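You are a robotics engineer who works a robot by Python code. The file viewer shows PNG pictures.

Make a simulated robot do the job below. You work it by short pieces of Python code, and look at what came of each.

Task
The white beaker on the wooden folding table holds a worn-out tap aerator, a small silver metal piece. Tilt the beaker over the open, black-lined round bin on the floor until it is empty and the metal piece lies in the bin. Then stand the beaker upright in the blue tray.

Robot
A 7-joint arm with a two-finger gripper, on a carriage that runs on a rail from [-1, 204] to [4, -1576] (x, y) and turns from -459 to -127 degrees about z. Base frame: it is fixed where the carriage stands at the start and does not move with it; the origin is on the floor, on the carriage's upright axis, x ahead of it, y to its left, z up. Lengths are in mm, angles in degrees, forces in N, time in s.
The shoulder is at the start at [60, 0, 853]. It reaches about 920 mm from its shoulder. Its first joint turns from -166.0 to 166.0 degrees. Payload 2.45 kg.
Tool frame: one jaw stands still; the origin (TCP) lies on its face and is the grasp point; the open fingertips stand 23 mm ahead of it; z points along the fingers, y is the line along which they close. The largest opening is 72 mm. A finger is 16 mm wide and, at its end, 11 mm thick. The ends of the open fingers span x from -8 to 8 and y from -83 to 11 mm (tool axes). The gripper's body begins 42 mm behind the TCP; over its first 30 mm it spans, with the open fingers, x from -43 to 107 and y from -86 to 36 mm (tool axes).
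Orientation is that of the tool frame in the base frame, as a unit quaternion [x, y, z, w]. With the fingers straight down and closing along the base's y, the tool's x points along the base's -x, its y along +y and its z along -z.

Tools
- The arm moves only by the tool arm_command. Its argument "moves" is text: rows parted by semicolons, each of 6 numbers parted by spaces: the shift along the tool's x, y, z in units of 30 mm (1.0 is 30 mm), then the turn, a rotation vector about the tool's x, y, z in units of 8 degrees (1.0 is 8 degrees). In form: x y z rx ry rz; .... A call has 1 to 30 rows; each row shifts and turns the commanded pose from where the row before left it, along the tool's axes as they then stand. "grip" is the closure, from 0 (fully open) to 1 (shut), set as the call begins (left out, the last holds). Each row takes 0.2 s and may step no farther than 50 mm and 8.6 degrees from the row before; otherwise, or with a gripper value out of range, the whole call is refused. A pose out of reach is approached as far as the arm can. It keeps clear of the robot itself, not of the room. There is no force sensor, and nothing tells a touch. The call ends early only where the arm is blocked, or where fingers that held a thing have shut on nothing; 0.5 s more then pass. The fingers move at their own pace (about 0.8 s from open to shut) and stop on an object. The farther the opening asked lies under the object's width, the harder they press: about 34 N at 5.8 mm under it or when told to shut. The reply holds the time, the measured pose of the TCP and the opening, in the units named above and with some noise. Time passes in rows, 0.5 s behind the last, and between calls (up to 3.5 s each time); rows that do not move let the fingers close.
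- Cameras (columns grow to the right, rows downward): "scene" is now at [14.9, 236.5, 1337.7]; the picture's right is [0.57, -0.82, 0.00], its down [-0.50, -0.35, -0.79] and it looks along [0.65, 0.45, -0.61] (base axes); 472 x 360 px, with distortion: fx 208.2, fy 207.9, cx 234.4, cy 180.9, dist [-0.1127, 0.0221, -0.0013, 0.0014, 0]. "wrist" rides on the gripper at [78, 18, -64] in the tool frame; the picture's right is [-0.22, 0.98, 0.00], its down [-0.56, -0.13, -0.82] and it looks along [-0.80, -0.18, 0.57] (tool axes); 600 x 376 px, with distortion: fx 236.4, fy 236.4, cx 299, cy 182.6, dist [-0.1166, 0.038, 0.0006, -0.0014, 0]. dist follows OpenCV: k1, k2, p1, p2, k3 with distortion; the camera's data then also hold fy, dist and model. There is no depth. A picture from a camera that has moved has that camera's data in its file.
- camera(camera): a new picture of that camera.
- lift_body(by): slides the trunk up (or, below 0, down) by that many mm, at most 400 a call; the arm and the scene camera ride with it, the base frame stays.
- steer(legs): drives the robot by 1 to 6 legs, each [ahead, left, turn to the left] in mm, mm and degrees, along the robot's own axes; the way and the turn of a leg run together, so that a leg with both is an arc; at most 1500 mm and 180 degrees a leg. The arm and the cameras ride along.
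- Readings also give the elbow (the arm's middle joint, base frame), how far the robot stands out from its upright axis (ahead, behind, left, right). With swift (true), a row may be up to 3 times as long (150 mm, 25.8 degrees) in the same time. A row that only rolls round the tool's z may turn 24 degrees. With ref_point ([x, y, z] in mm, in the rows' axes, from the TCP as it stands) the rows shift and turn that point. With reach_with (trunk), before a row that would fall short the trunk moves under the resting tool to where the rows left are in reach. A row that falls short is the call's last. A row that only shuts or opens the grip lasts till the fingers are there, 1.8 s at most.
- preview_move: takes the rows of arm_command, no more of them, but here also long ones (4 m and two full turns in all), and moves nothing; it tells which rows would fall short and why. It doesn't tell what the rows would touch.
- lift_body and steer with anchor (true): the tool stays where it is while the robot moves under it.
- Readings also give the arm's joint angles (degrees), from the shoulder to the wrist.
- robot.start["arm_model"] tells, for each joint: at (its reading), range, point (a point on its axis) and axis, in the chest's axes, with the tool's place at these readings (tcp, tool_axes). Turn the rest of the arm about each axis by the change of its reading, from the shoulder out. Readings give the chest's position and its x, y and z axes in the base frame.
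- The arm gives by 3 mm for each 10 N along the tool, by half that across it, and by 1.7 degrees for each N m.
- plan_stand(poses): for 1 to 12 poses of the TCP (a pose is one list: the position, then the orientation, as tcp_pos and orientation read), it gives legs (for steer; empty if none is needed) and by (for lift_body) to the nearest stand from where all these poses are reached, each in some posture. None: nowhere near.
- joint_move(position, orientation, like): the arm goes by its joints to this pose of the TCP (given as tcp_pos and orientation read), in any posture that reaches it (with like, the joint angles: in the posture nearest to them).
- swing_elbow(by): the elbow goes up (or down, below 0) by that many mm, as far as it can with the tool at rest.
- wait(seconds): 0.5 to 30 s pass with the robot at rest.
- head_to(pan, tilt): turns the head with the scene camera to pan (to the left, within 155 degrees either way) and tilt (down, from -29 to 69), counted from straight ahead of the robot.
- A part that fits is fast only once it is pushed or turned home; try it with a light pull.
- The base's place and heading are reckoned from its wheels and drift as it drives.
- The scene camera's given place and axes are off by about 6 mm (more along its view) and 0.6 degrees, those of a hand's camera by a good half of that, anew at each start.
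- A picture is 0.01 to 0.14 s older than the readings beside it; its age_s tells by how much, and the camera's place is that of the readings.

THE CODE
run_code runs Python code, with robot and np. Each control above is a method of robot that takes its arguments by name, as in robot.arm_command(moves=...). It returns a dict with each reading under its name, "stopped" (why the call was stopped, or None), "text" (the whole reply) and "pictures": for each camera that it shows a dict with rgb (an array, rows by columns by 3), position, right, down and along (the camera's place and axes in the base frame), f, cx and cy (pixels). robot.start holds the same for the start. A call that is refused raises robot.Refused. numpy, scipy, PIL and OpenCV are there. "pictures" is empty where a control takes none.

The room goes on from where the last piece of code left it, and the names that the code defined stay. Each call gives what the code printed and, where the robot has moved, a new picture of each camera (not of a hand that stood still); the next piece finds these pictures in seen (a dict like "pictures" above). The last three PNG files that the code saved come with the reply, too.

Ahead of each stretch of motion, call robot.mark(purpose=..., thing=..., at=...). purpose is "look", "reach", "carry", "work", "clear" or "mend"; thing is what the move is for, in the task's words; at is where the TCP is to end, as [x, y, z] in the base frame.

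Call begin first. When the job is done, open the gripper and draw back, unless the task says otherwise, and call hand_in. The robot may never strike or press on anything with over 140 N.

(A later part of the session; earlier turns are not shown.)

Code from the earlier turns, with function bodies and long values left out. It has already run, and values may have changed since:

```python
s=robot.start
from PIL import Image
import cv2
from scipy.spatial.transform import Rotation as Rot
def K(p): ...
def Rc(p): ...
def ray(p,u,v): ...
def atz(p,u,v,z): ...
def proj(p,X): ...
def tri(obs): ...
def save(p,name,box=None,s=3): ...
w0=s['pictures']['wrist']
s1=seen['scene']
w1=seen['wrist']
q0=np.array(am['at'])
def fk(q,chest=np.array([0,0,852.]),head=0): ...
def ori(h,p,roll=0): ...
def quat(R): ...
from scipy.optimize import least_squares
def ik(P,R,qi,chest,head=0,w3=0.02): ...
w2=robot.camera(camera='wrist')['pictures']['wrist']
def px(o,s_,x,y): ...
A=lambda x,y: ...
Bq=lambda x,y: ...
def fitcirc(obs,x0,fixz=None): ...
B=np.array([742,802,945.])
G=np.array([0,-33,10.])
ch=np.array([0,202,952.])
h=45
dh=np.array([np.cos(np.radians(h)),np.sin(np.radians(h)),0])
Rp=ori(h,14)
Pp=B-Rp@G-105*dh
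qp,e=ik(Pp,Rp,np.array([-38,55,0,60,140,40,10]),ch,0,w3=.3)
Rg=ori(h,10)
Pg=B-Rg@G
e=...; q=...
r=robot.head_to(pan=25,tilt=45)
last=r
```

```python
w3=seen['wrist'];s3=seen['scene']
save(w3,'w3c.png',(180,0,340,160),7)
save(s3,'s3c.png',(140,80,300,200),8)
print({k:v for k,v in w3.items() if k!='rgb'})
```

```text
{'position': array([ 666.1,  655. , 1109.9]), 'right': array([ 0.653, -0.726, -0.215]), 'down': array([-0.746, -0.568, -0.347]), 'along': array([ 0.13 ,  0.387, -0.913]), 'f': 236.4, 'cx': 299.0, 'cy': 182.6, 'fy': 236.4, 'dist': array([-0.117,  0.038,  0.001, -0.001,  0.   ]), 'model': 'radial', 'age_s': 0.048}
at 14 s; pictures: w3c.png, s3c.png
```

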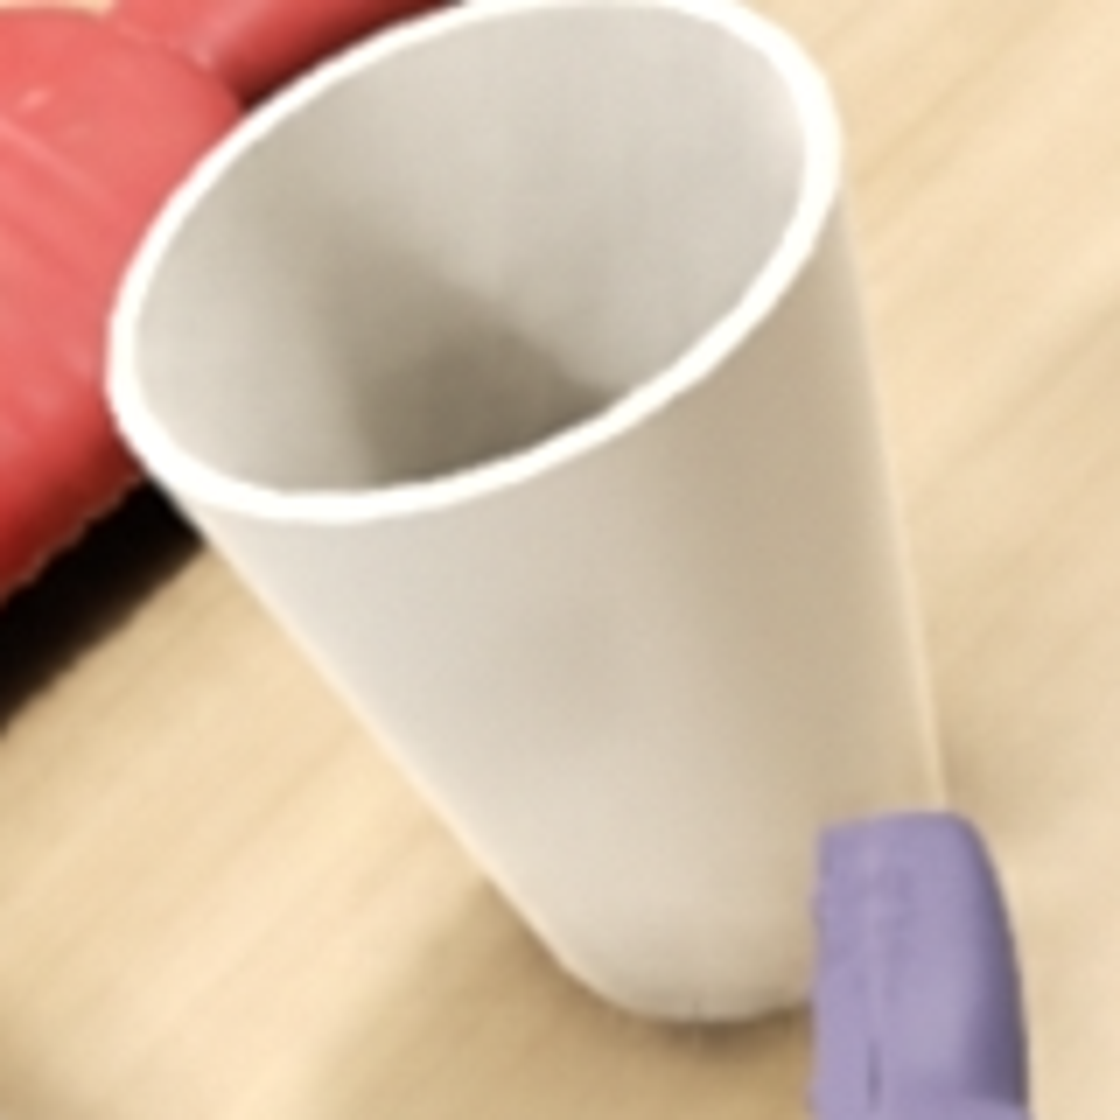

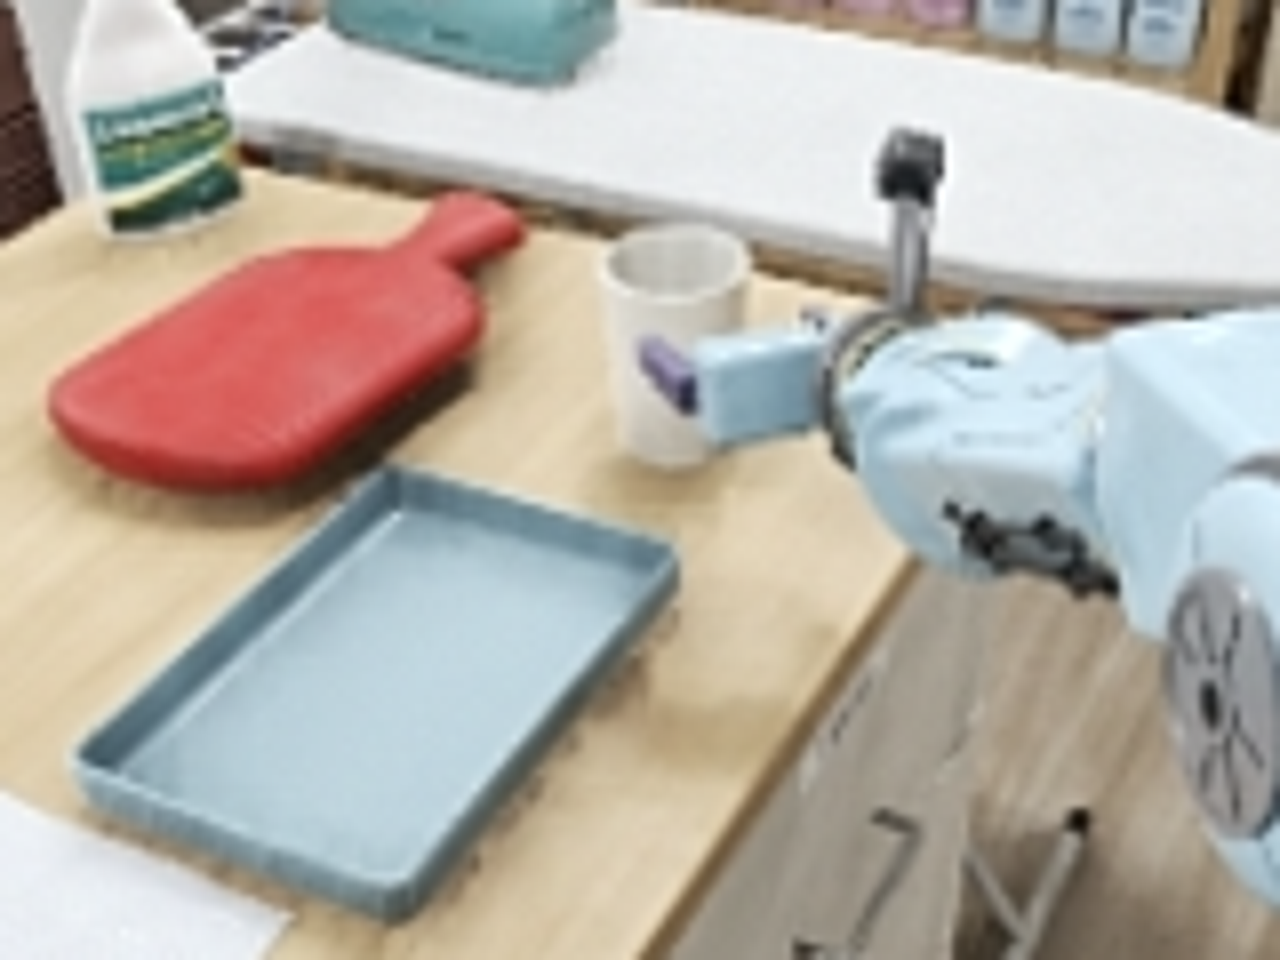

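```python
C=lambda x,y:(w3,)+px((180,0),7,x,y)
S=lambda x,y:(s3,)+px((140,80),8,x,y)
th=np.linspace(0,2*np.pi,721)
def circ(c,z,r): return np.c_[c[0]+r*np.cos(th),c[1]+r*np.sin(th),np.full_like(th,z)]
def sd(poly,u,v): return -cv2.pointPolygonTest(cv2.convexHull((poly*100).astype('float32')),(u*100,v*100),True)/100
rim=[C(*q) for q in [(108,370),(125,300),(180,195),(245,122),(340,55),(440,8),(800,35),(838,120),(835,190),(790,290),(700,380),(600,445),(480,498),(340,523),(220,510),(140,455)]]
rim+=[A(*q) for q in [(240,1070),(280,1040),(340,1022),(400,1020),(437,1040),(400,1068),(340,1087),(280,1088)]]
rimS=[S(*q) for q in [(600,265),(630,232),(680,222),(730,232),(753,262),(725,292),(670,303),(622,293)]]
side=[C(*q) for q in [(200,530),(300,652),(400,775),(500,895),(560,962),(860,300),(895,520),(930,720),(945,800)]]+[A(*q) for q in [(205,880),(222,980),(360,860),(405,965)]]+[Bq(*q) for q in [(210,850),(218,950),(368,850),(395,945)]]
base=[C(*q) for q in [(620,1007),(700,1023),(780,1010)]]+[A(*q) for q in [(225,800),(265,789),(305,785)]]+[Bq(*q) for q in [(240,773),(280,764),(320,764)]]
def fcone(x,use):
    c=x[:2];zt,rt,zb,rb,rb2=x[2:]
    out=[];cache={}
    def get(p):
        if id(p) not in cache: cache[id(p)]=(proj(p,circ(c,zt,rt)),proj(p,circ(c,zb,rb)),proj(p,circ(c,zb,rb2)))
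        return cache[id(p)]
    for p,u,v in rim+use: out.append(sd(get(p)[0],u,v))
    for p,u,v in side: out.append(sd(np.vstack(get(p)[:2]),u,v))
    for p,u,v in base: out.append(sd(get(p)[2],u,v))
    out.append((rb-rb2)*.5)
    return np.array(out)
for use in ([],rimS):
    rr=least_squares(fcone,[742,802,1005,37,897,29,29],args=(use,),diff_step=1e-4);print(rr.x,'\n',rr.fun.round(1))
print('tray fn',tri([A(192,748),Bq(128,733),(w3,240,241)]),tri([S(678,550),(w3,240,241)]))
print('tray fl',tri([A(668,690),Bq(592,682),(w3,141,145)]),tri([S(392,465),(w3,141,145)]))
print('table corner',tri([(w1,382.3,238),(w3,515.5,59)]))
print(atz(w3,384,246,897),atz(w3,515.5,59,897))
```

```text
[ 740.988  804.422 1010.18    39.62   899.893   32.492   31.334] 
 [-0.3 -0.9 -0.1  0.7  1.   1.2  1.1 -0.   0.1  0.6  0.2 -0.   0.1 -0.3 -0.3 -0.7  1.9  2.1  2.   1.2 -1.1 -1.9 -1.4 -1.6 -0.3  0.2  0.9  1.2  0.9
 -0.9 -0.8 -0.3 -0.  -0.3  0.4 -1.8 -2.1 -0.3 -0.2 -0.5 -0.5  0.7 -0.5 -1.   0.8  0.4  0.2  0.2  0.1  0.2  0.6]
[ 741.136  804.681 1010.098   39.729  899.81    32.56    31.509] 
 [-0.4 -1.  -0.2  0.6  0.8  1.   1.  -0.1  0.1  0.6  0.3  0.   0.2 -0.2 -0.3 -0.7  1.9  2.1  1.9  1.1 -1.2 -1.9 -1.4 -1.6  1.6  2.1  2.   1.4 -0.5
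 -1.2 -0.6  0.  -0.3  0.2  0.9  1.2  0.9 -1.  -0.9 -0.4 -0.  -0.3  0.5 -1.9 -2.2 -0.2 -0.1 -0.6 -0.6  0.7 -0.4 -0.9  0.8  0.4  0.2  0.2  0.1  0.1
  0.5]
tray fn (array([621.865, 739.187, 921.959]), [array([-0.111,  0.219]), array([ 0.422, -0.105]), array([0.681, 1.006])]) (array([621.008, 745.72 , 922.763]), [array([1.143, 0.671]), array([-5.192, -3.42 ])])
tray fl (array([613.378, 910.651, 926.792]), [array([0.245, 0.454]), array([ 0.205, -0.091]), array([1.008, 1.043])]) (array([613.853, 916.397, 929.939]), [array([0.533, 0.908]), array([-2.88 , -3.025])])
table corner (array([954.372, 648.339, 891.546]), [array([ 0.474, -0.317]), array([ 3.005, -0.373])])
[698.564 647.916 897.   ] [945.422 650.629 897.   ]
at 14 s; pictures: none, as the robot has not moved
```

```python
from PIL import ImageDraw
def pose(r): return np.array(r['tcp_pos']),Rot.from_quat(r['orientation']).as_matrix()
shots=[robot.camera(camera='wrist') for i in range(6)]
print(shots[0].keys())
for x in shots:
    p=x['pictures']['wrist'];print(p['position'],p['along'],p['right'],x.get('tcp_pos'),x.get('orientation'))
w3m=dict(w3);w3m['rgb']=np.mean([x['pictures']['wrist']['rgb'] for x in shots],0).round().astype('uint8')
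P_,R_=pose(last)
print(R_.T@(w3['position']-P_),(R_.T@Rc(w3)).T)
P0_,R0_=pose(s);print(R0_.T@(w0['position']-P0_),(R0_.T@Rc(w0)).T)
def overlay(p,name,box,sc,curves):
    im=Image.fromarray(p['rgb']).crop(box);im=im.resize((im.width*sc,im.height*sc),Image.BICUBIC);d=ImageDraw.Draw(im)
    for X in curves:
        uv=(proj(p,X)-box[:2]+.5)*sc-.5;d.line([tuple(a) for a in uv],fill=(0,255,0),width=1)
    im.save(name)
cur=[(np.array([[8,y,-30],[8,y,23],[-8,y,23],[-8,y,-30]])@R_.T+P_) for y in (0,-72)]
overlay(w3m,'f.png',(100,100,350,260),6,cur)
```

```text
dict_keys(['stopped', 'text', 'taken', 'pictures'])
[ 666.1  655.  1109.9] [ 0.13   0.387 -0.913] [ 0.653 -0.726 -0.215] None None
[ 666.1  655.  1109.9] [ 0.13   0.387 -0.913] [ 0.653 -0.726 -0.215] None None
[ 666.1  655.  1109.9] [ 0.13   0.387 -0.913] [ 0.653 -0.726 -0.215] None None
[ 666.1  655.  1109.9] [ 0.13   0.387 -0.913] [ 0.653 -0.726 -0.215] None None
[ 666.1  655.  1109.9] [ 0.13   0.387 -0.913] [ 0.653 -0.726 -0.215] None None
[ 666.1  655.  1109.9] [ 0.13   0.387 -0.913] [ 0.653 -0.726 -0.215] None None
[ 77.103  17.919 -63.612] [[-0.217  0.976 -0.004]
 [-0.561 -0.128 -0.818]
 [-0.799 -0.175  0.575]]
[ 79.1    16.824 -61.866] [[-0.216  0.976  0.001]
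 [-0.559 -0.124 -0.82 ]
 [-0.8   -0.178  0.573]]
at 14 s; pictures: f.png
```

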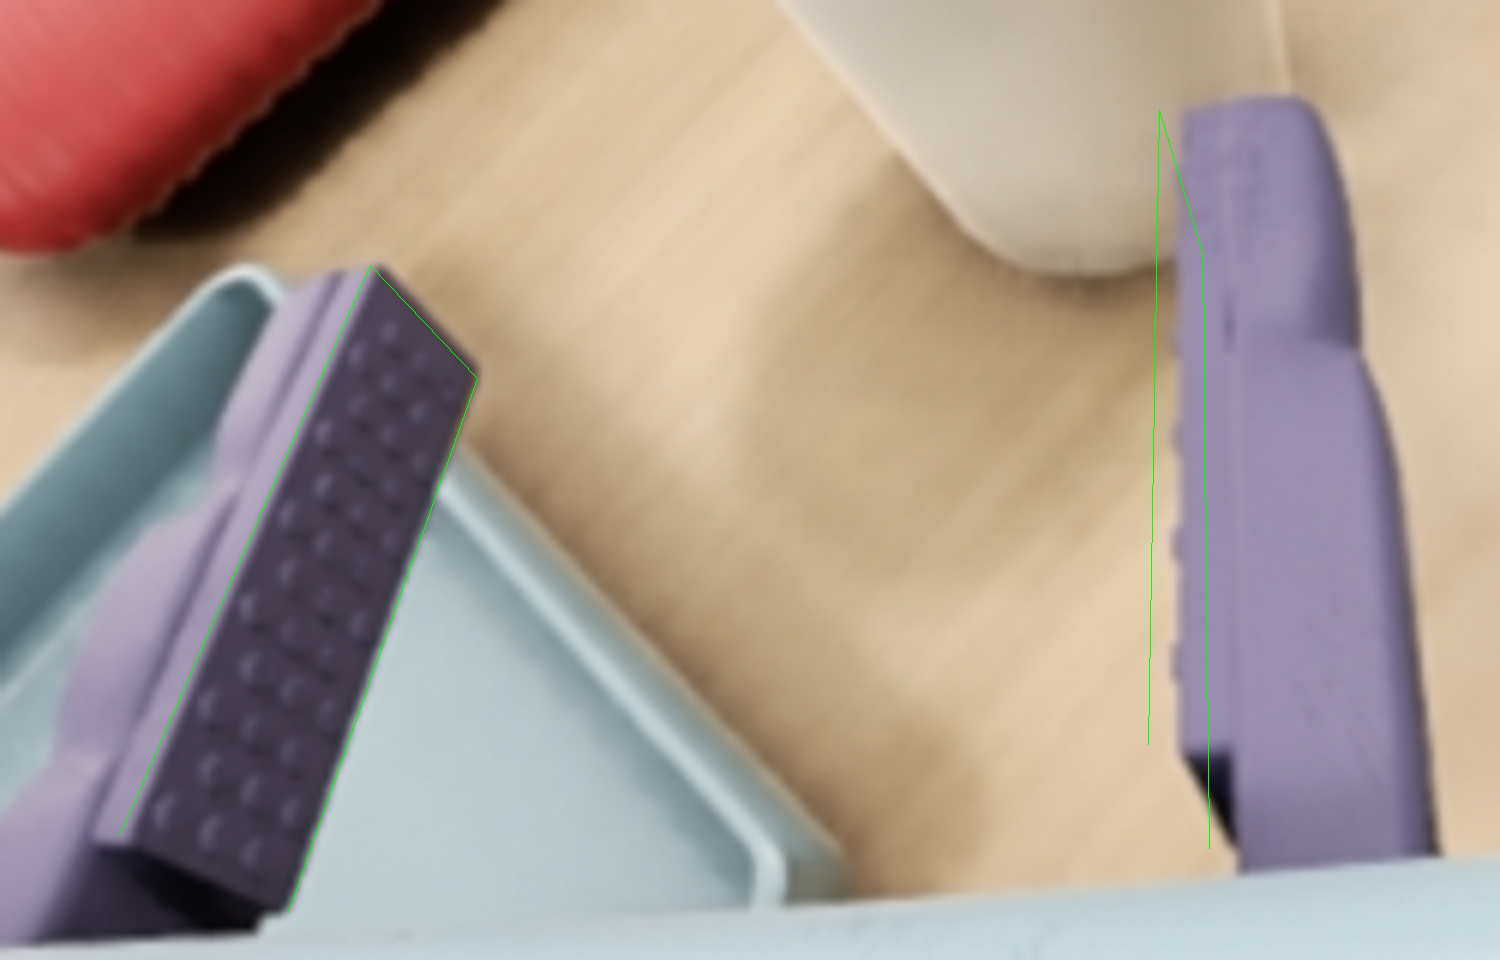

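```python
F=lambda x,y:px((100,100),6,x,y)
fobs=[([8,0,23],F(1184,108)),([8,0,-30],F(1181,752)),([8,-72,23],F(378,263)),([-8,-72,23],F(481,372)),([8,-72,-30],F(130,843)),([-8,-72,-30],F(288,912))]
Rn=Rot.from_matrix((R_.T@Rc(w3)+R0_.T@Rc(w0))/2).as_matrix(); tn=np.array([78,18,-63.6])
def adj(p,d):
    q=dict(p);R=Rc(p);q['position']=np.array(p['position'])+R@d[:3]
    R2=R@Rot.from_rotvec(np.radians(d[3:6])).as_matrix();q['right'],q['down'],q['along']=R2.T;return q
wt=dict(w3);wt['position']=tn;wt['right'],wt['down'],wt['along']=Rn.T
def ff(x):
    p=adj(wt,x[:6]);out=[]
    for X,uv in fobs:
        X=np.array(X,float)
        if X[2]<0:X[2]=x[6]
        out+=list((proj(p,X)[0]-uv)/.5)
    return np.r_[out,x[:3]/3,x[3:6]/.35]
rr=least_squares(ff,np.r_[np.zeros(6),-30]);print(rr.x,rr.fun.round(1))
def sd2(poly,u,v):
    hl=poly[cv2.convexHull(poly.astype('float32'),returnPoints=False)[:,0]]
    e=np.roll(hl,-1,0)-hl;L=np.linalg.norm(e,axis=1);k=L>1e-6;n=np.c_[e[k,1],-e[k,0]]/L[k,None]
    if ((hl.mean(0)-hl[k])*n).sum()>0:n=-n
    return (((u,v)-hl[k])*n).sum(1).max()
th=np.linspace(0,2*np.pi,121)
LM=[[A(192,748),Bq(128,733),(w3,)+F(787,855)],[A(668,690),Bq(592,682),(w3,)+F(247,262)],[(w1,382.3,238),(w3,515.5,59)]]
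LM[0][2]=(w3,)+F(772,862);LM[1][2]=(w3,)+F(247,270)
def fall(x):
    d=x[:6];c=x[7:9];zt,rt,zb,rb,rb2=x[9:14]
    cams={id(w1):adj(adj(w1,d),x[14:20]),id(w2):adj(adj(w2,d),x[20:26]),id(w3):adj(adj(w3,d),x[26:32])}
    out=list(ff(x[:7]))
    pr={k:(proj(p,circ(c,zt,rt)),proj(p,circ(c,zb,rb)),proj(p,circ(c,zb,rb2))) for k,p in cams.items()}
    for p,u,v in rim: out.append(sd2(pr[id(p)][0],u,v)/.5)
    for p,u,v in side: out.append(sd2(np.vstack(pr[id(p)][:2]),u,v)/.5)
    for p,u,v in base: out.append(sd2(pr[id(p)][2],u,v)/.5)
    for L in LM: out+=list(np.ravel(tri([(cams[id(p)],u,v) for p,u,v in L])[1])/1.)
    out.append((rb-rb2)*.7)
    for i in (14,20,26): out+=list(x[i:i+3]/.8)+list(x[i+3:i+6]/.12)
    return np.array(out)
x0=np.r_[rr.x,742,802,1005,38,897,30,30,np.zeros(18)]
ra=least_squares(fall,x0);print(ra.x[:14],ra.x[14:],ra.fun.round(1),sep='\n')
print(np.sqrt(np.diag(np.linalg.inv(ra.jac.T@ra.jac)))[:14])
```

```text
[ -2.087  -0.144   2.143  -0.155   0.354  -0.143 -29.838] [-0.5  0.  -0.2  0.2 -0.5 -0.8  0.9  0.9 -1.5 -1.7  2.2  1.7 -0.7 -0.   0.7 -0.4  1.  -0.4]
[  -2.22    -0.297    2.025   -0.221    0.437   -0.19   -29.836  739.903  805.293 1008.334   39.246  902.545   32.948   33.098]
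[ 0.163  0.128 -0.15  -0.037  0.066 -0.011 -0.171 -0.1    0.088  0.032 -0.094  0.004  0.035 -0.007  0.058 -0.021  0.049 -0.035]
[-0.5  0.2 -0.2  0.4 -0.6 -1.   0.8  0.7 -1.4 -1.8  2.2  1.5 -0.7 -0.1  0.7 -0.6  1.2 -0.5 -0.5 -2.3 -1.1  0.5  1.   1.6  2.5  0.  -0.1  0.8  0.1
 -0.2  0.4  0.1  0.5 -0.4 -0.4  0.4  0.7 -0.3 -1.1  0.   0.5 -0.6  0.1  0.6  1.3  1.3  0.5 -1.6 -1.2 -0.   0.8 -3.3 -1.7 -1.5 -1.8 -1.7 -1.3 -0.4
 -0.3  0.1  0.  -0.   0.1 -0.2 -0.  -0.1 -0.1  0.2  0.1  0.2  0.7  0.1  1.9  2.2 -1.   0.   0.3 -0.4 -1.7 -1.1  0.1 -0.1  0.9 -0.1 -0.1  0.2  0.2
 -0.2 -0.3  0.5 -0.1 -0.2 -0.1  0.1  0.3 -0.8  0.   0.  -0.   0.1 -0.2  0.4 -0.3]
[0.207 0.333 0.357 0.114 0.093 0.11  0.277 1.117 1.287 1.015 0.311 1.601 0.377 0.878]
at 14 s; pictures: none, as the robot has not moved
```

```python
dcal=ra.x[:6]
w3a=adj(adj(w3m,dcal),ra.x[26:32])
from scipy.ndimage import map_coordinates
cB=ra.x[7:9]
# unwarp: for each height, radius of the cone-tangent point on both sides
o=np.array(w3a['position']);v=o[:2]-cB;D=np.linalg.norm(v);a0=np.arctan2(v[1],v[0])
zs=np.arange(1015,890,-.125);rs=np.arange(24,44,.04)
outs=[]
for sg in (-1,1):
    Z,Rr=np.meshgrid(zs,rs,indexing='ij')
    ang=a0+sg*np.arccos((Rr+.06*(o[2]-Z))/D)
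    X=np.stack([cB[0]+Rr*np.cos(ang),cB[1]+Rr*np.sin(ang),Z],-1).reshape(-1,3)
    uv=proj(w3a,X)
    im=np.stack([map_coordinates(w3m['rgb'][...,k].astype(float),[uv[:,1],uv[:,0]],order=3) for k in range(3)],-1).reshape(len(zs),len(rs),3)
    im=np.clip((im-130)*2,0,255)
    I=Image.fromarray(im.astype('uint8'));d=ImageDraw.Draw(I)
    for r_ in range(26,44,2):
        x=(r_-24)/.04
        for z in range(900,1015,10):
            y=(1015-z)*8;d.line([(x,y-4),(x,y+4)],fill=(0,0,255));
        d.text((x-5,2),str(r_),fill=(0,0,255));d.text((x-5,960),str(r_),fill=(0,0,255))
    for z in range(900,1015,10): d.text((2,(1015-z)*8-5),str(z),fill=(0,0,255))
    outs.append(np.array(I))
Image.fromarray(np.hstack(outs)).save('prof.png')
```

```text
at 14 s; pictures: prof.png
```

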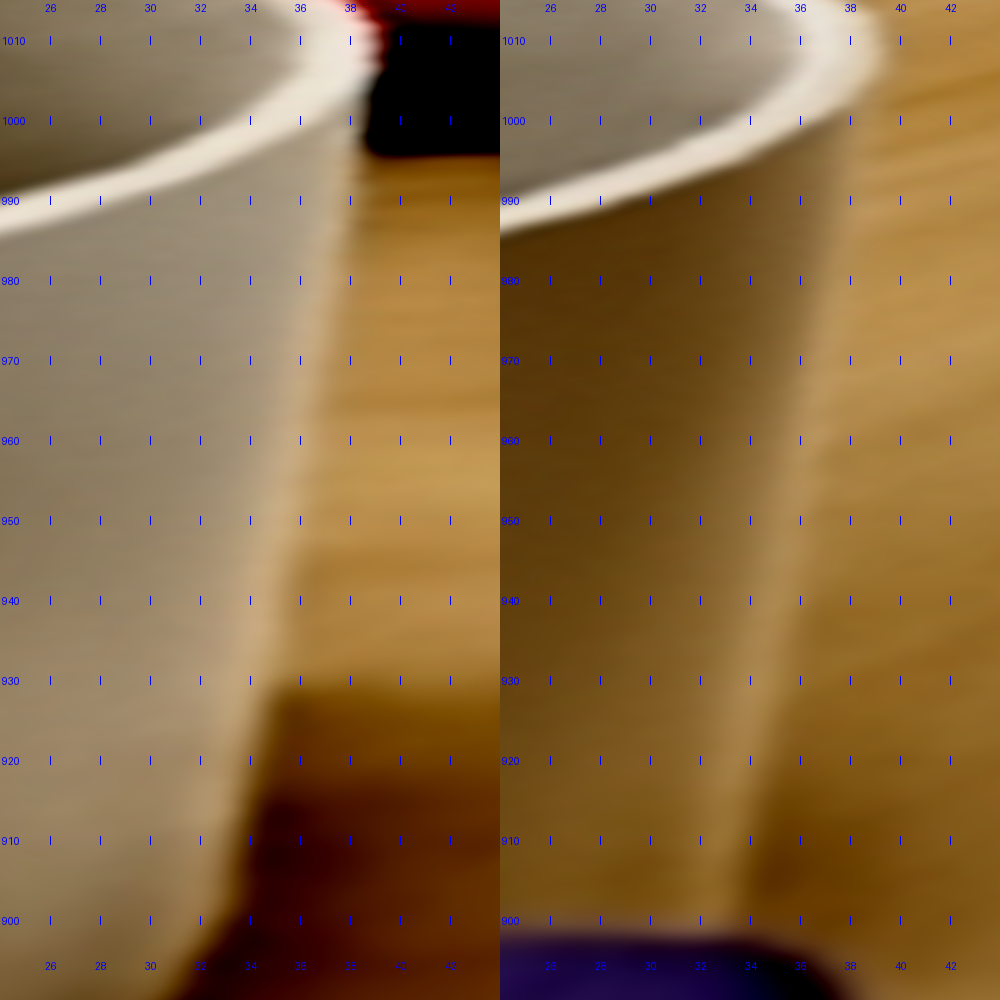

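```python
def boxc(x0,x1,y0,y1,z0,z1):
    return [np.array(a,float) for a in ([[x0,y0,z0],[x1,y0,z0],[x1,y1,z0],[x0,y1,z0],[x0,y0,z0]],[[x0,y0,z1],[x1,y0,z1],[x1,y1,z1],[x0,y1,z1],[x0,y0,z1]],[[x0,y0,z0],[x0,y0,z1]],[[x1,y0,z0],[x1,y0,z1]],[[x0,y1,z0],[x0,y1,z1]],[[x1,y1,z0],[x1,y1,z1]])]
cs=boxc(-43,20,-86,36,-42,-72)+boxc(-8,8,-83,-72,23,-42)+boxc(-8,8,0,11,23,-42)+[np.array([[0,0,0],[0,0,-182.]])]
overlay(s1,'o1.png',(130,50,320,240),6,[c@R0_.T+P0_ for c in cs])
sm=dict(s3);sm['rgb']=np.mean([robot.camera(camera='scene')['pictures']['scene']['rgb'] for i in range(4)],0).round().astype('uint8')
overlay(sm,'o3.png',(205,90,305,170),12,[c@R_.T+P_ for c in cs])
X,e=tri([(s1,231.8,132),(w1,183,310)]);print(R0_.T@(X-P0_),e)
```

```text
[ 25.58  -21.565 -59.19 ] [array([-0.717,  3.133]), array([ 3.163, 14.055])]
at 14 s; pictures: o1.png, o3.png
```

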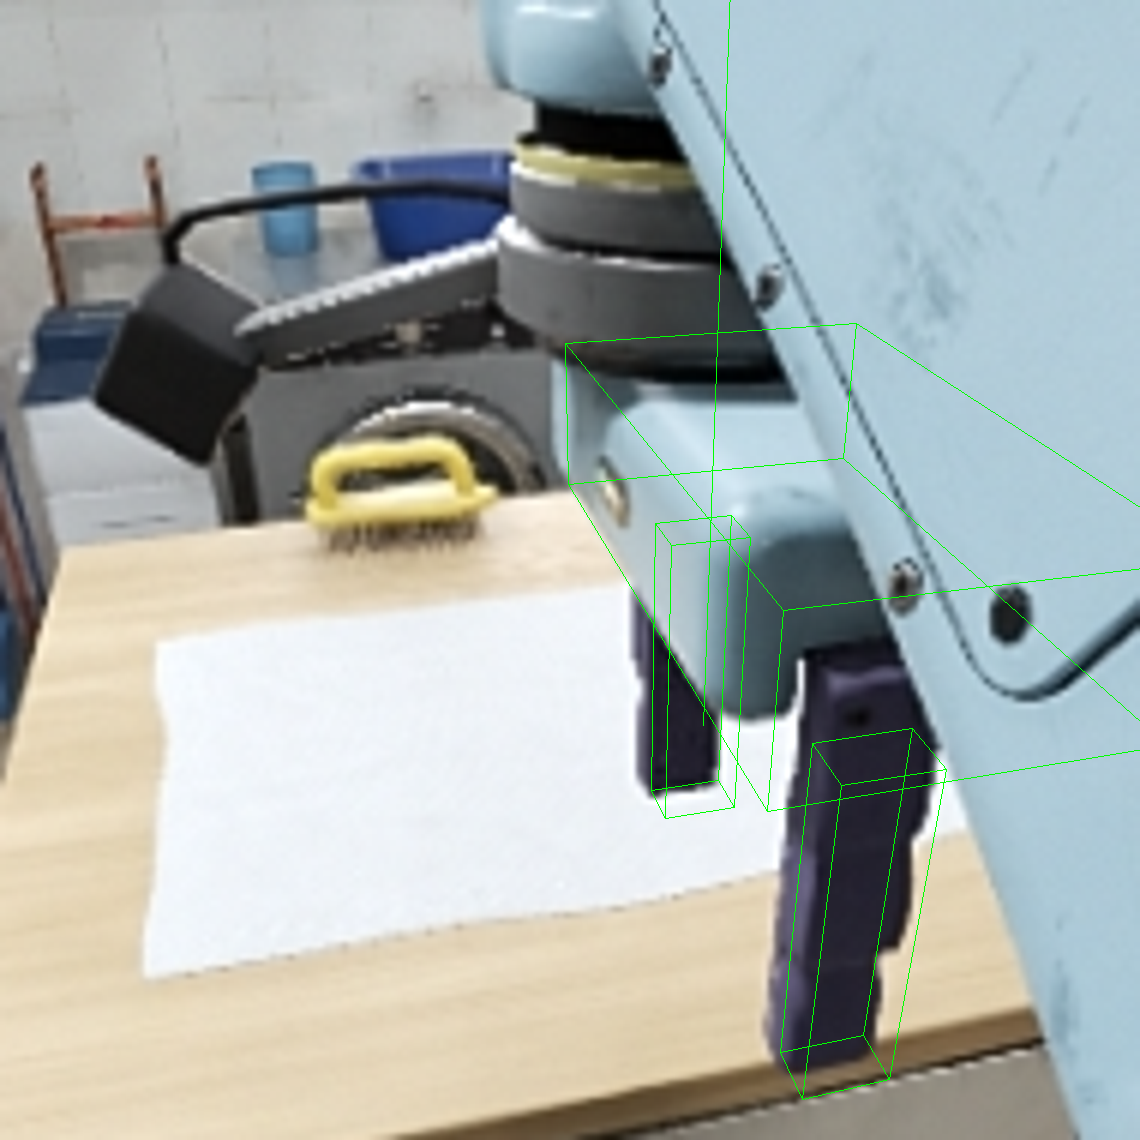

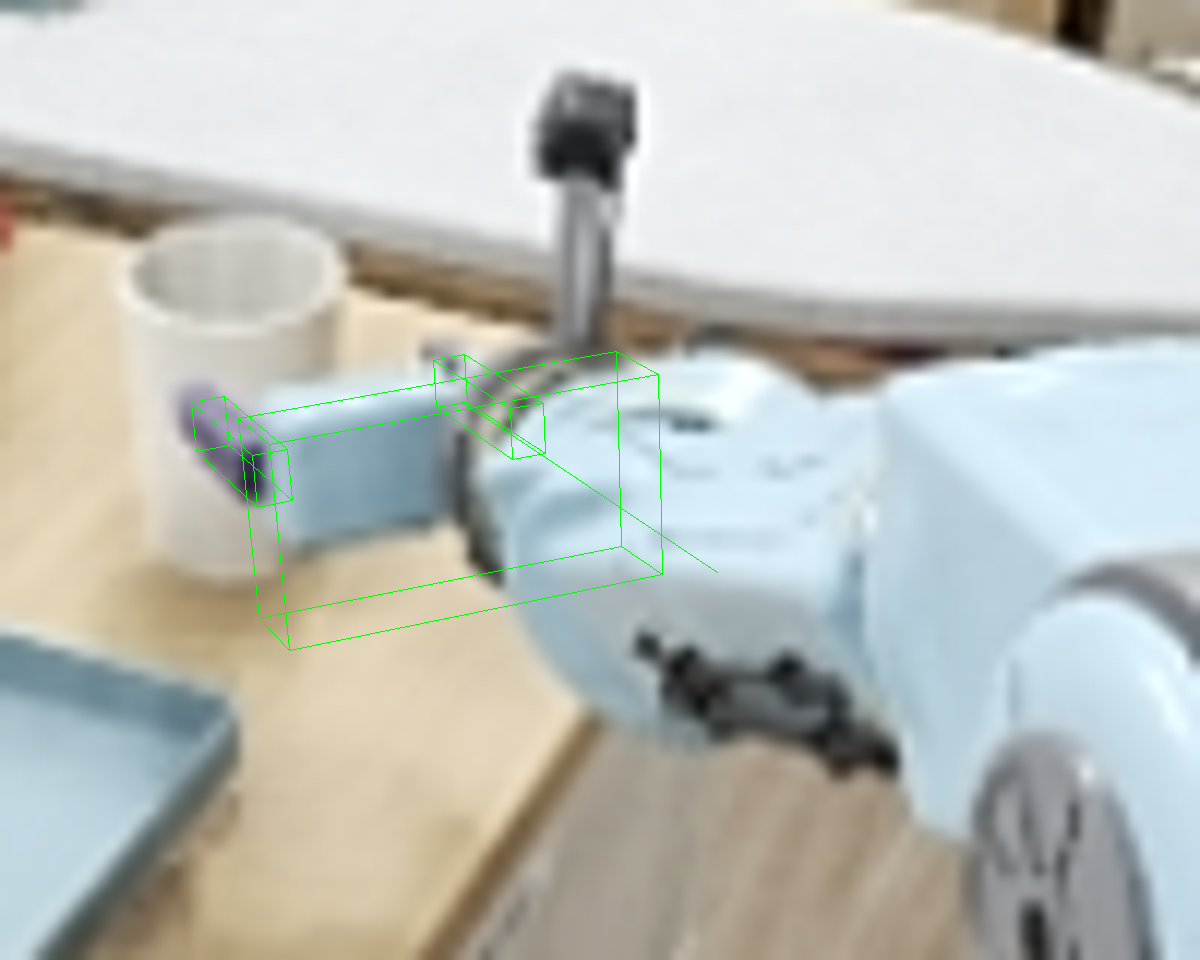

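```python
from scipy.spatial.transform import Slerp
def rows_from(P,R,poses):
    out=[]
    for p,r in poses:
        d=R.T@(p-P)/30;w=np.degrees(Rot.from_matrix(R.T@r).as_rotvec())/8
        out.append(np.r_[d,w]);P,R=p,r
    out=np.array(out)
    print('rows',len(out),'max step',(np.linalg.norm(out[:,:3],axis=1).max()*30).round(1),(np.linalg.norm(out[:,3:],axis=1).max()*8).round(1))
    return '; '.join(' '.join('%.4f'%v for v in a) for a in out)
def ease(n):
    t=np.arange(1,n+1)/n;return t*t*(3-2*t)
def line(P,R,P1,R1,n):
    sl=Slerp([0,1],Rot.from_matrix([R,R1]));return [(P+(P1-P)*t,sl(min(t,1)).as_matrix()) for t in ease(n)]
def simq(poses,q,ch,head,every=1):
    for i,(p,R) in enumerate(poses):
        q,e=ik(p,R,np.array(q,float),ch,head,.3)
        if i%every==0 or i==len(poses)-1: print(i,p.round(),q.round(),round(e,1),'wrist',fk(q,ch,head)[2][5].round(),'elbow',fk(q,ch,head)[2][3].round())
    return q
h=50;dh=np.array([np.cos(np.radians(h)),np.sin(np.radians(h)),0])
Rg=ori(h,25);G=np.array([0,-36,10.]);Pg=np.r_[cB,918]-Rg@G
Ppre=Pg-37*dh+[0,0,7]
print(Pg,Ppre)
simq(line(P_,R_,Ppre,Rg,6)+line(Ppre,Rg,Pg,Rg,4),last['joint angles'],np.array([1,202,952.]),30)
robot.mark(purpose='reach',thing='white beaker',at=Pg.round().tolist())
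last=robot.steer(legs=[[0,0,30]],anchor=True);print(last['text'])
P_,R_=pose(last)
print(robot.preview_move(moves=rows_from(P_,R_,line(P_,R_,Ppre,Rg,8)+line(Ppre,Rg,Pg+3*dh,Rg,6)))['text'])
```

```text
[761.655 775.21  922.226] [737.872 746.867 929.226]
0 [ 688.  702. 1013.] [ -4.  47.  -0.  75. 140.  24.  23.] 0.0 wrist [ 565.  577. 1059.] elbow [ 321.  412. 1201.]
1 [698. 711. 996.] [ -4.  50.   0.  71. 133.  21.  31.] 0.0 wrist [ 578.  585. 1049.] elbow [ 331.  419. 1184.]
2 [711. 723. 975.] [ -4.  54.   0.  65. 120.  18.  45.] 0.0 wrist [ 595.  596. 1035.] elbow [ 345.  428. 1159.]
3 [724. 734. 953.] [ -4.  59.   0.  58. 100.  16.  66.] 0.0 wrist [ 613.  608. 1021.] elbow [ 358.  436. 1130.]
4 [734. 743. 936.] [-4. 63. -0. 51. 80. 17. 86.] 0.0 wrist [ 627.  617. 1010.] elbow [ 367.  443. 1104.]
5 [738. 747. 929.] [-4. 64. -0. 48. 71. 17. 94.] 0.0 wrist [ 632.  621. 1006.] elbow [ 371.  445. 1092.]
6 [742. 751. 928.] [-4. 66. -0. 45. 66. 18. 99.] 0.0 wrist [ 636.  625. 1005.] elbow [ 373.  448. 1083.]
7 [750. 761. 926.] [ -4.  70.  -0.  37.  52.  20. 112.] 0.0 wrist [ 644.  635. 1003.] elbow [ 378.  454. 1058.]
8 [758. 771. 923.] [ -5.  75.  -0.  25.  37.  24. 126.] 0.0 wrist [ 652.  645. 1000.] elbow [ 384.  460. 1021.]
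9 [762. 775. 922.] [ -5.  81.  -0.  12.  25.  31. 136.] 0.5 wrist [655. 649. 999.] elbow [388. 464. 978.]
t: 18.7
tcp_pos: [682.5, 700.1, 1020.5]
orientation: [0.727, 0.303, 0.568, -0.238]
width: 72.0
joint angles: [-7.4, 46.2, -6.4, 76.6, 138.9, 26.7, 27.1]
elbow: [308.8, 422.1, 1207.0]
trunk travel left (down, up): [-436.0, 154.0]
robot x, y, heading: [0.5, 201.2, 30.4]
stands out: [868.0, 1105.0, 253.0, 1778.0]
chest position: [-0.5, 200.3, 952.4]
chest axes: [[0.8629, 0.5054, 0.0], [-0.5054, 0.8629, 0.0], [0.0, 0.0, 1.0]]
head pan, tilt: [25.0, 45.1]
rows 14 max step 21.4 2.2
would fall short: row 14 (row 14: the arm is stretched; short by 5.0 mm and 0.0 degrees; no clear posture reaches the last pose from here; with reach_with the robot looks for a place from which the rows are in reach)
at 19 s; pictures: scene, wrist
```

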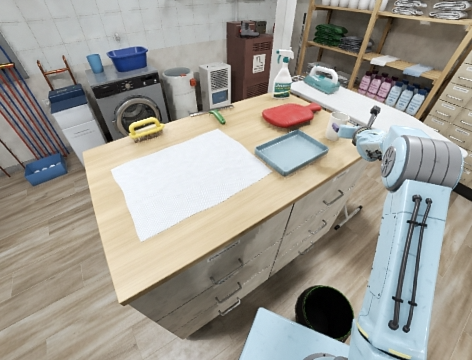

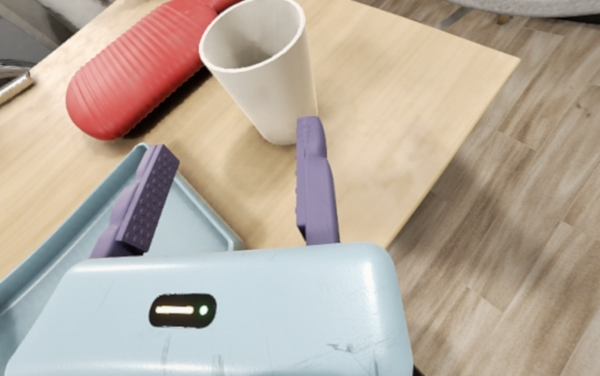

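```python
s4=seen['scene'];w4=seen['wrist']
ch=np.array(last['chest position'])
def U(h): return np.array([np.cos(np.radians(h)),np.sin(np.radians(h)),0])
for h,p in ((45,23),(44,24),(46,22)):
    dh=U(h);Rg=ori(h,p);G=np.array([0,-36,10.]);Pg=np.r_[cB,918]-Rg@G;Ppre=Pg-37*dh+[0,0,7]
    print(h,p)
    simq(line(P_,R_,Ppre,Rg,8)+line(Ppre,Rg,Pg,Rg,6),last['joint angles'],ch,30.4)
    for ex in (0,3,6):
        print(ex,robot.preview_move(moves=rows_from(P_,R_,line(P_,R_,Ppre,Rg,8)+line(Ppre,Rg,Pg+ex*dh,Rg,6)))['text'])
```

```text
45 23
0 [ 685.  702. 1017.] [ -4.  47.  -0.  76. 142.  24.  22.] 0.0 wrist [ 561.  577. 1062.] elbow [ 318.  412. 1203.]
1 [ 690.  707. 1006.] [ -4.  48.   0.  73. 141.  22.  24.] 0.0 wrist [ 567.  583. 1054.] elbow [ 323.  416. 1193.]
2 [698. 715. 992.] [ -4.  51.   0.  70. 138.  20.  28.] 0.0 wrist [ 576.  591. 1044.] elbow [ 331.  423. 1178.]
3 [708. 724. 975.] [ -4.  54.   0.  66. 133.  17.  34.] 0.0 wrist [ 586.  601. 1032.] elbow [ 340.  430. 1160.]
4 [717. 732. 958.] [ -5.  57.   0.  61. 126.  14.  43.] 0.0 wrist [ 597.  611. 1020.] elbow [ 348.  438. 1141.]
5 [725. 740. 943.] [ -5.  60.   0.  57. 114.  12.  55.] 0.0 wrist [ 606.  620. 1010.] elbow [ 355.  444. 1122.]
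6 [731. 745. 933.] [ -5.  62.   0.  53. 102.  11.  68.] 0.0 wrist [ 612.  627. 1003.] elbow [ 359.  448. 1107.]
7 [733. 747. 929.] [-5. 63.  0. 52. 97. 10. 74.] 0.0 wrist [ 615.  629. 1000.] elbow [ 361.  450. 1101.]
8 [735. 749. 928.] [-5. 64. -0. 50. 93. 10. 78.] 0.0 wrist [616. 631. 999.] elbow [ 362.  451. 1097.]
9 [739. 754. 927.] [-5. 65. -0. 47. 82. 10. 89.] 0.0 wrist [621. 636. 998.] elbow [ 365.  454. 1086.]
10 [746. 760. 925.] [ -5.  68.  -0.  42.  66.  11. 105.] 0.0 wrist [628. 642. 996.] elbow [ 369.  457. 1070.]
11 [752. 767. 924.] [ -5.  71.  -0.  36.  50.  12. 121.] 0.0 wrist [634. 648. 995.] elbow [ 373.  461. 1052.]
12 [757. 771. 922.] [ -5.  73.  -0.  30.  38.  15. 131.] 0.0 wrist [639. 653. 993.] elbow [ 376.  464. 1033.]
13 [759. 773. 922.] [ -5.  75.  -0.  28.  34.  16. 135.] 0.0 wrist [641. 655. 993.] elbow [ 377.  465. 1024.]
rows 14 max step 21.0 1.7
0 every row is in reach
rows 14 max step 21.0 1.7
3 every row is in reach
rows 14 max step 21.0 1.7
6 every row is in reach
44 24
0 [ 685.  702. 1017.] [ -4.  47.  -0.  76. 142.  24.  22.] 0.0 wrist [ 561.  577. 1062.] elbow [ 317.  412. 1203.]
1 [ 690.  707. 1006.] [ -4.  48.   0.  73. 141.  22.  24.] 0.0 wrist [ 567.  583. 1055.] elbow [ 323.  416. 1193.]
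2 [698. 715. 992.] [ -4.  51.   0.  70. 139.  19.  28.] 0.0 wrist [ 575.  592. 1045.] elbow [ 330.  423. 1179.]
3 [707. 724. 975.] [ -4.  54.   0.  66. 134.  16.  34.] 0.0 wrist [ 585.  603. 1034.] elbow [ 339.  431. 1161.]
4 [716. 732. 958.] [ -5.  57.   0.  61. 126.  13.  44.] 0.0 wrist [ 595.  614. 1023.] elbow [ 347.  439. 1142.]
5 [724. 740. 943.] [ -5.  60.   0.  57. 112.  10.  59.] 0.0 wrist [ 604.  623. 1013.] elbow [ 353.  445. 1123.]
6 [730. 745. 933.] [-5. 62.  0. 53. 97.  9. 75.] 0.0 wrist [ 610.  630. 1006.] elbow [ 358.  450. 1108.]
7 [732. 747. 929.] [-5. 63. -0. 51. 90.  9. 82.] 0.0 wrist [ 612.  632. 1003.] elbow [ 360.  451. 1102.]
8 [734. 749. 929.] [-5. 64. -0. 50. 85.  9. 87.] 0.0 wrist [ 614.  634. 1002.] elbow [ 361.  452. 1098.]
9 [739. 754. 927.] [ -5.  65.  -0.  47.  72.   9. 100.] 0.0 wrist [ 619.  639. 1001.] elbow [ 364.  455. 1087.]
10 [745. 760. 926.] [ -5.  68.  -0.  42.  55.  10. 117.] 0.0 wrist [626. 645. 999.] elbow [ 368.  459. 1071.]
11 [751. 766. 924.] [ -5.  70.  -0.  36.  40.  12. 131.] 0.0 wrist [632. 651. 998.] elbow [ 371.  462. 1052.]
12 [756. 771. 923.] [ -6.  73.  -0.  30.  30.  15. 140.] 0.0 wrist [637. 656. 996.] elbow [ 375.  465. 1033.]
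13 [758. 773. 922.] [ -6.  75.  -0.  27.  26.  17. 143.] 0.0 wrist [639. 658. 996.] elbow [ 376.  467. 1024.]
rows 14 max step 20.9 1.9
0 every row is in reach
rows 14 max step 20.9 1.9
3 every row is in reach
rows 14 max step 20.9 1.9
6 every row is in reach
46 22
0 [ 685.  702. 1017.] [ -4.  47.  -0.  76. 142.  24.  22.] 0.0 wrist [ 561.  577. 1061.] elbow [ 318.  411. 1203.]
1 [ 690.  707. 1006.] [ -4.  49.   0.  73. 140.  23.  24.] 0.0 wrist [ 568.  582. 1054.] elbow [ 324.  416. 1193.]
2 [699. 715. 991.] [ -4.  51.   0.  70. 137.  21.  28.] 0.0 wrist [ 577.  591. 1043.] elbow [ 332.  423. 1178.]
3 [708. 724. 975.] [ -4.  54.   0.  66. 133.  18.  34.] 0.0 wrist [ 587.  600. 1031.] elbow [ 341.  430. 1160.]
4 [717. 732. 958.] [ -4.  57.   0.  61. 126.  16.  42.] 0.0 wrist [ 598.  609. 1018.] elbow [ 349.  437. 1140.]
5 [726. 740. 943.] [ -4.  60.   0.  57. 116.  14.  53.] 0.0 wrist [ 608.  618. 1007.] elbow [ 356.  443. 1120.]
6 [731. 745. 933.] [ -5.  63.   0.  53. 106.  13.  63.] 0.0 wrist [ 614.  624. 1000.] elbow [ 361.  447. 1106.]
7 [734. 747. 929.] [ -5.  63.   0.  52. 102.  12.  68.] 0.0 wrist [617. 626. 997.] elbow [ 363.  448. 1100.]
8 [736. 749. 928.] [-5. 64.  0. 50. 98. 12. 71.] 0.0 wrist [619. 628. 996.] elbow [ 364.  450. 1096.]
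9 [740. 754. 927.] [-5. 66. -0. 47. 89. 12. 81.] 0.0 wrist [623. 633. 995.] elbow [ 367.  452. 1085.]
10 [747. 760. 925.] [-5. 68. -0. 42. 75. 12. 95.] 0.0 wrist [630. 639. 993.] elbow [ 370.  456. 1069.]
11 [753. 767. 924.] [ -5.  71.  -0.  36.  59.  13. 111.] 0.0 wrist [636. 646. 992.] elbow [ 374.  460. 1050.]
12 [757. 772. 922.] [ -5.  73.  -0.  31.  46.  15. 123.] 0.0 wrist [641. 651. 990.] elbow [ 377.  463. 1032.]
13 [759. 774. 922.] [ -5.  75.  -0.  28.  41.  16. 128.] 0.0 wrist [642. 653. 990.] elbow [ 378.  464. 1023.]
rows 14 max step 21.1 1.5
0 every row is in reach
rows 14 max step 21.1 1.5
3 every row is in reach
rows 14 max step 21.1 1.5
6 every row is in reach
at 19 s; pictures: scene, wrist
```

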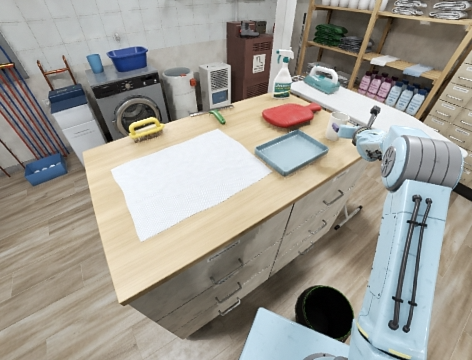

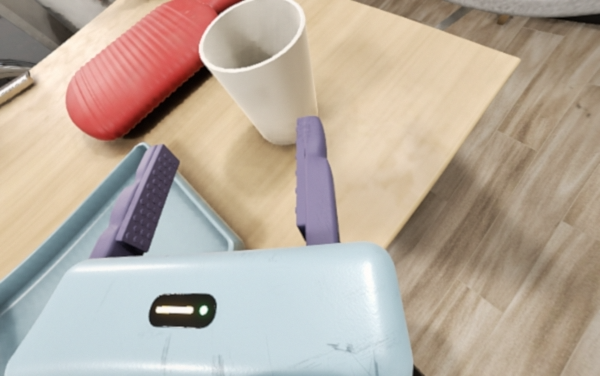

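```python
h,pit=45,23;dh=U(h);Rg=ori(h,pit);G=np.array([0,-36,10.]);Pg=np.r_[cB,918]-Rg@G;Ppre=Pg-37*dh+[0,0,8]
robot.mark(purpose='reach',thing='white beaker',at=Pg.round().tolist())
last=robot.arm_command(moves=rows_from(P_,R_,line(P_,R_,Ppre,Rg,8)),grip=0);print(last['text'],Ppre,quat(Rg))
def snap(c,n=4):
    sh=[robot.camera(camera=c)['pictures'][c] for i in range(n)]
    p=dict(sh[-1]);p['rgb']=np.mean([x['rgb'] for x in sh],0).round().astype('uint8');return p
w5=snap('wrist');s5=snap('scene');r5=last
w5a=adj(w5,dcal)
overlay(w5a,'o5.png',(0,0,400,280),4,[circ(cB,902,33),circ(cB,927,34.6),circ(cB,1008.3,39.2)])
```

```text
rows 8 max step 20.9 1.7
t: 20.8
tcp_pos: [732.4, 746.5, 928.8]
orientation: [0.771, 0.318, 0.509, -0.212]
width: 72.0
joint angles: [3.0, 64.5, 20.6, 51.6, 119.2, 0.3, 40.4]
elbow: [386.6, 417.9, 1094.7]
joints allow a turn about the tool's z of: [170.0, -260.0]
trunk travel left (down, up): [-436.0, 154.0]
robot x, y, heading: [0.6, 201.3, 30.4]
stands out: [935.0, 1105.0, 253.0, 1778.0]
chest position: [-0.5, 200.3, 952.4]
chest axes: [[0.8629, 0.5054, 0.0], [-0.5054, 0.8629, 0.0], [0.0, 0.0, 1.0]]
head pan, tilt: [25.0, 45.1] [732.687 747.166 929.907] [0.7704100434592055, 0.31911428858924845, 0.5099232839657933, -0.21121713998845856]
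at 21 s; pictures: scene, wrist, o5.png
```

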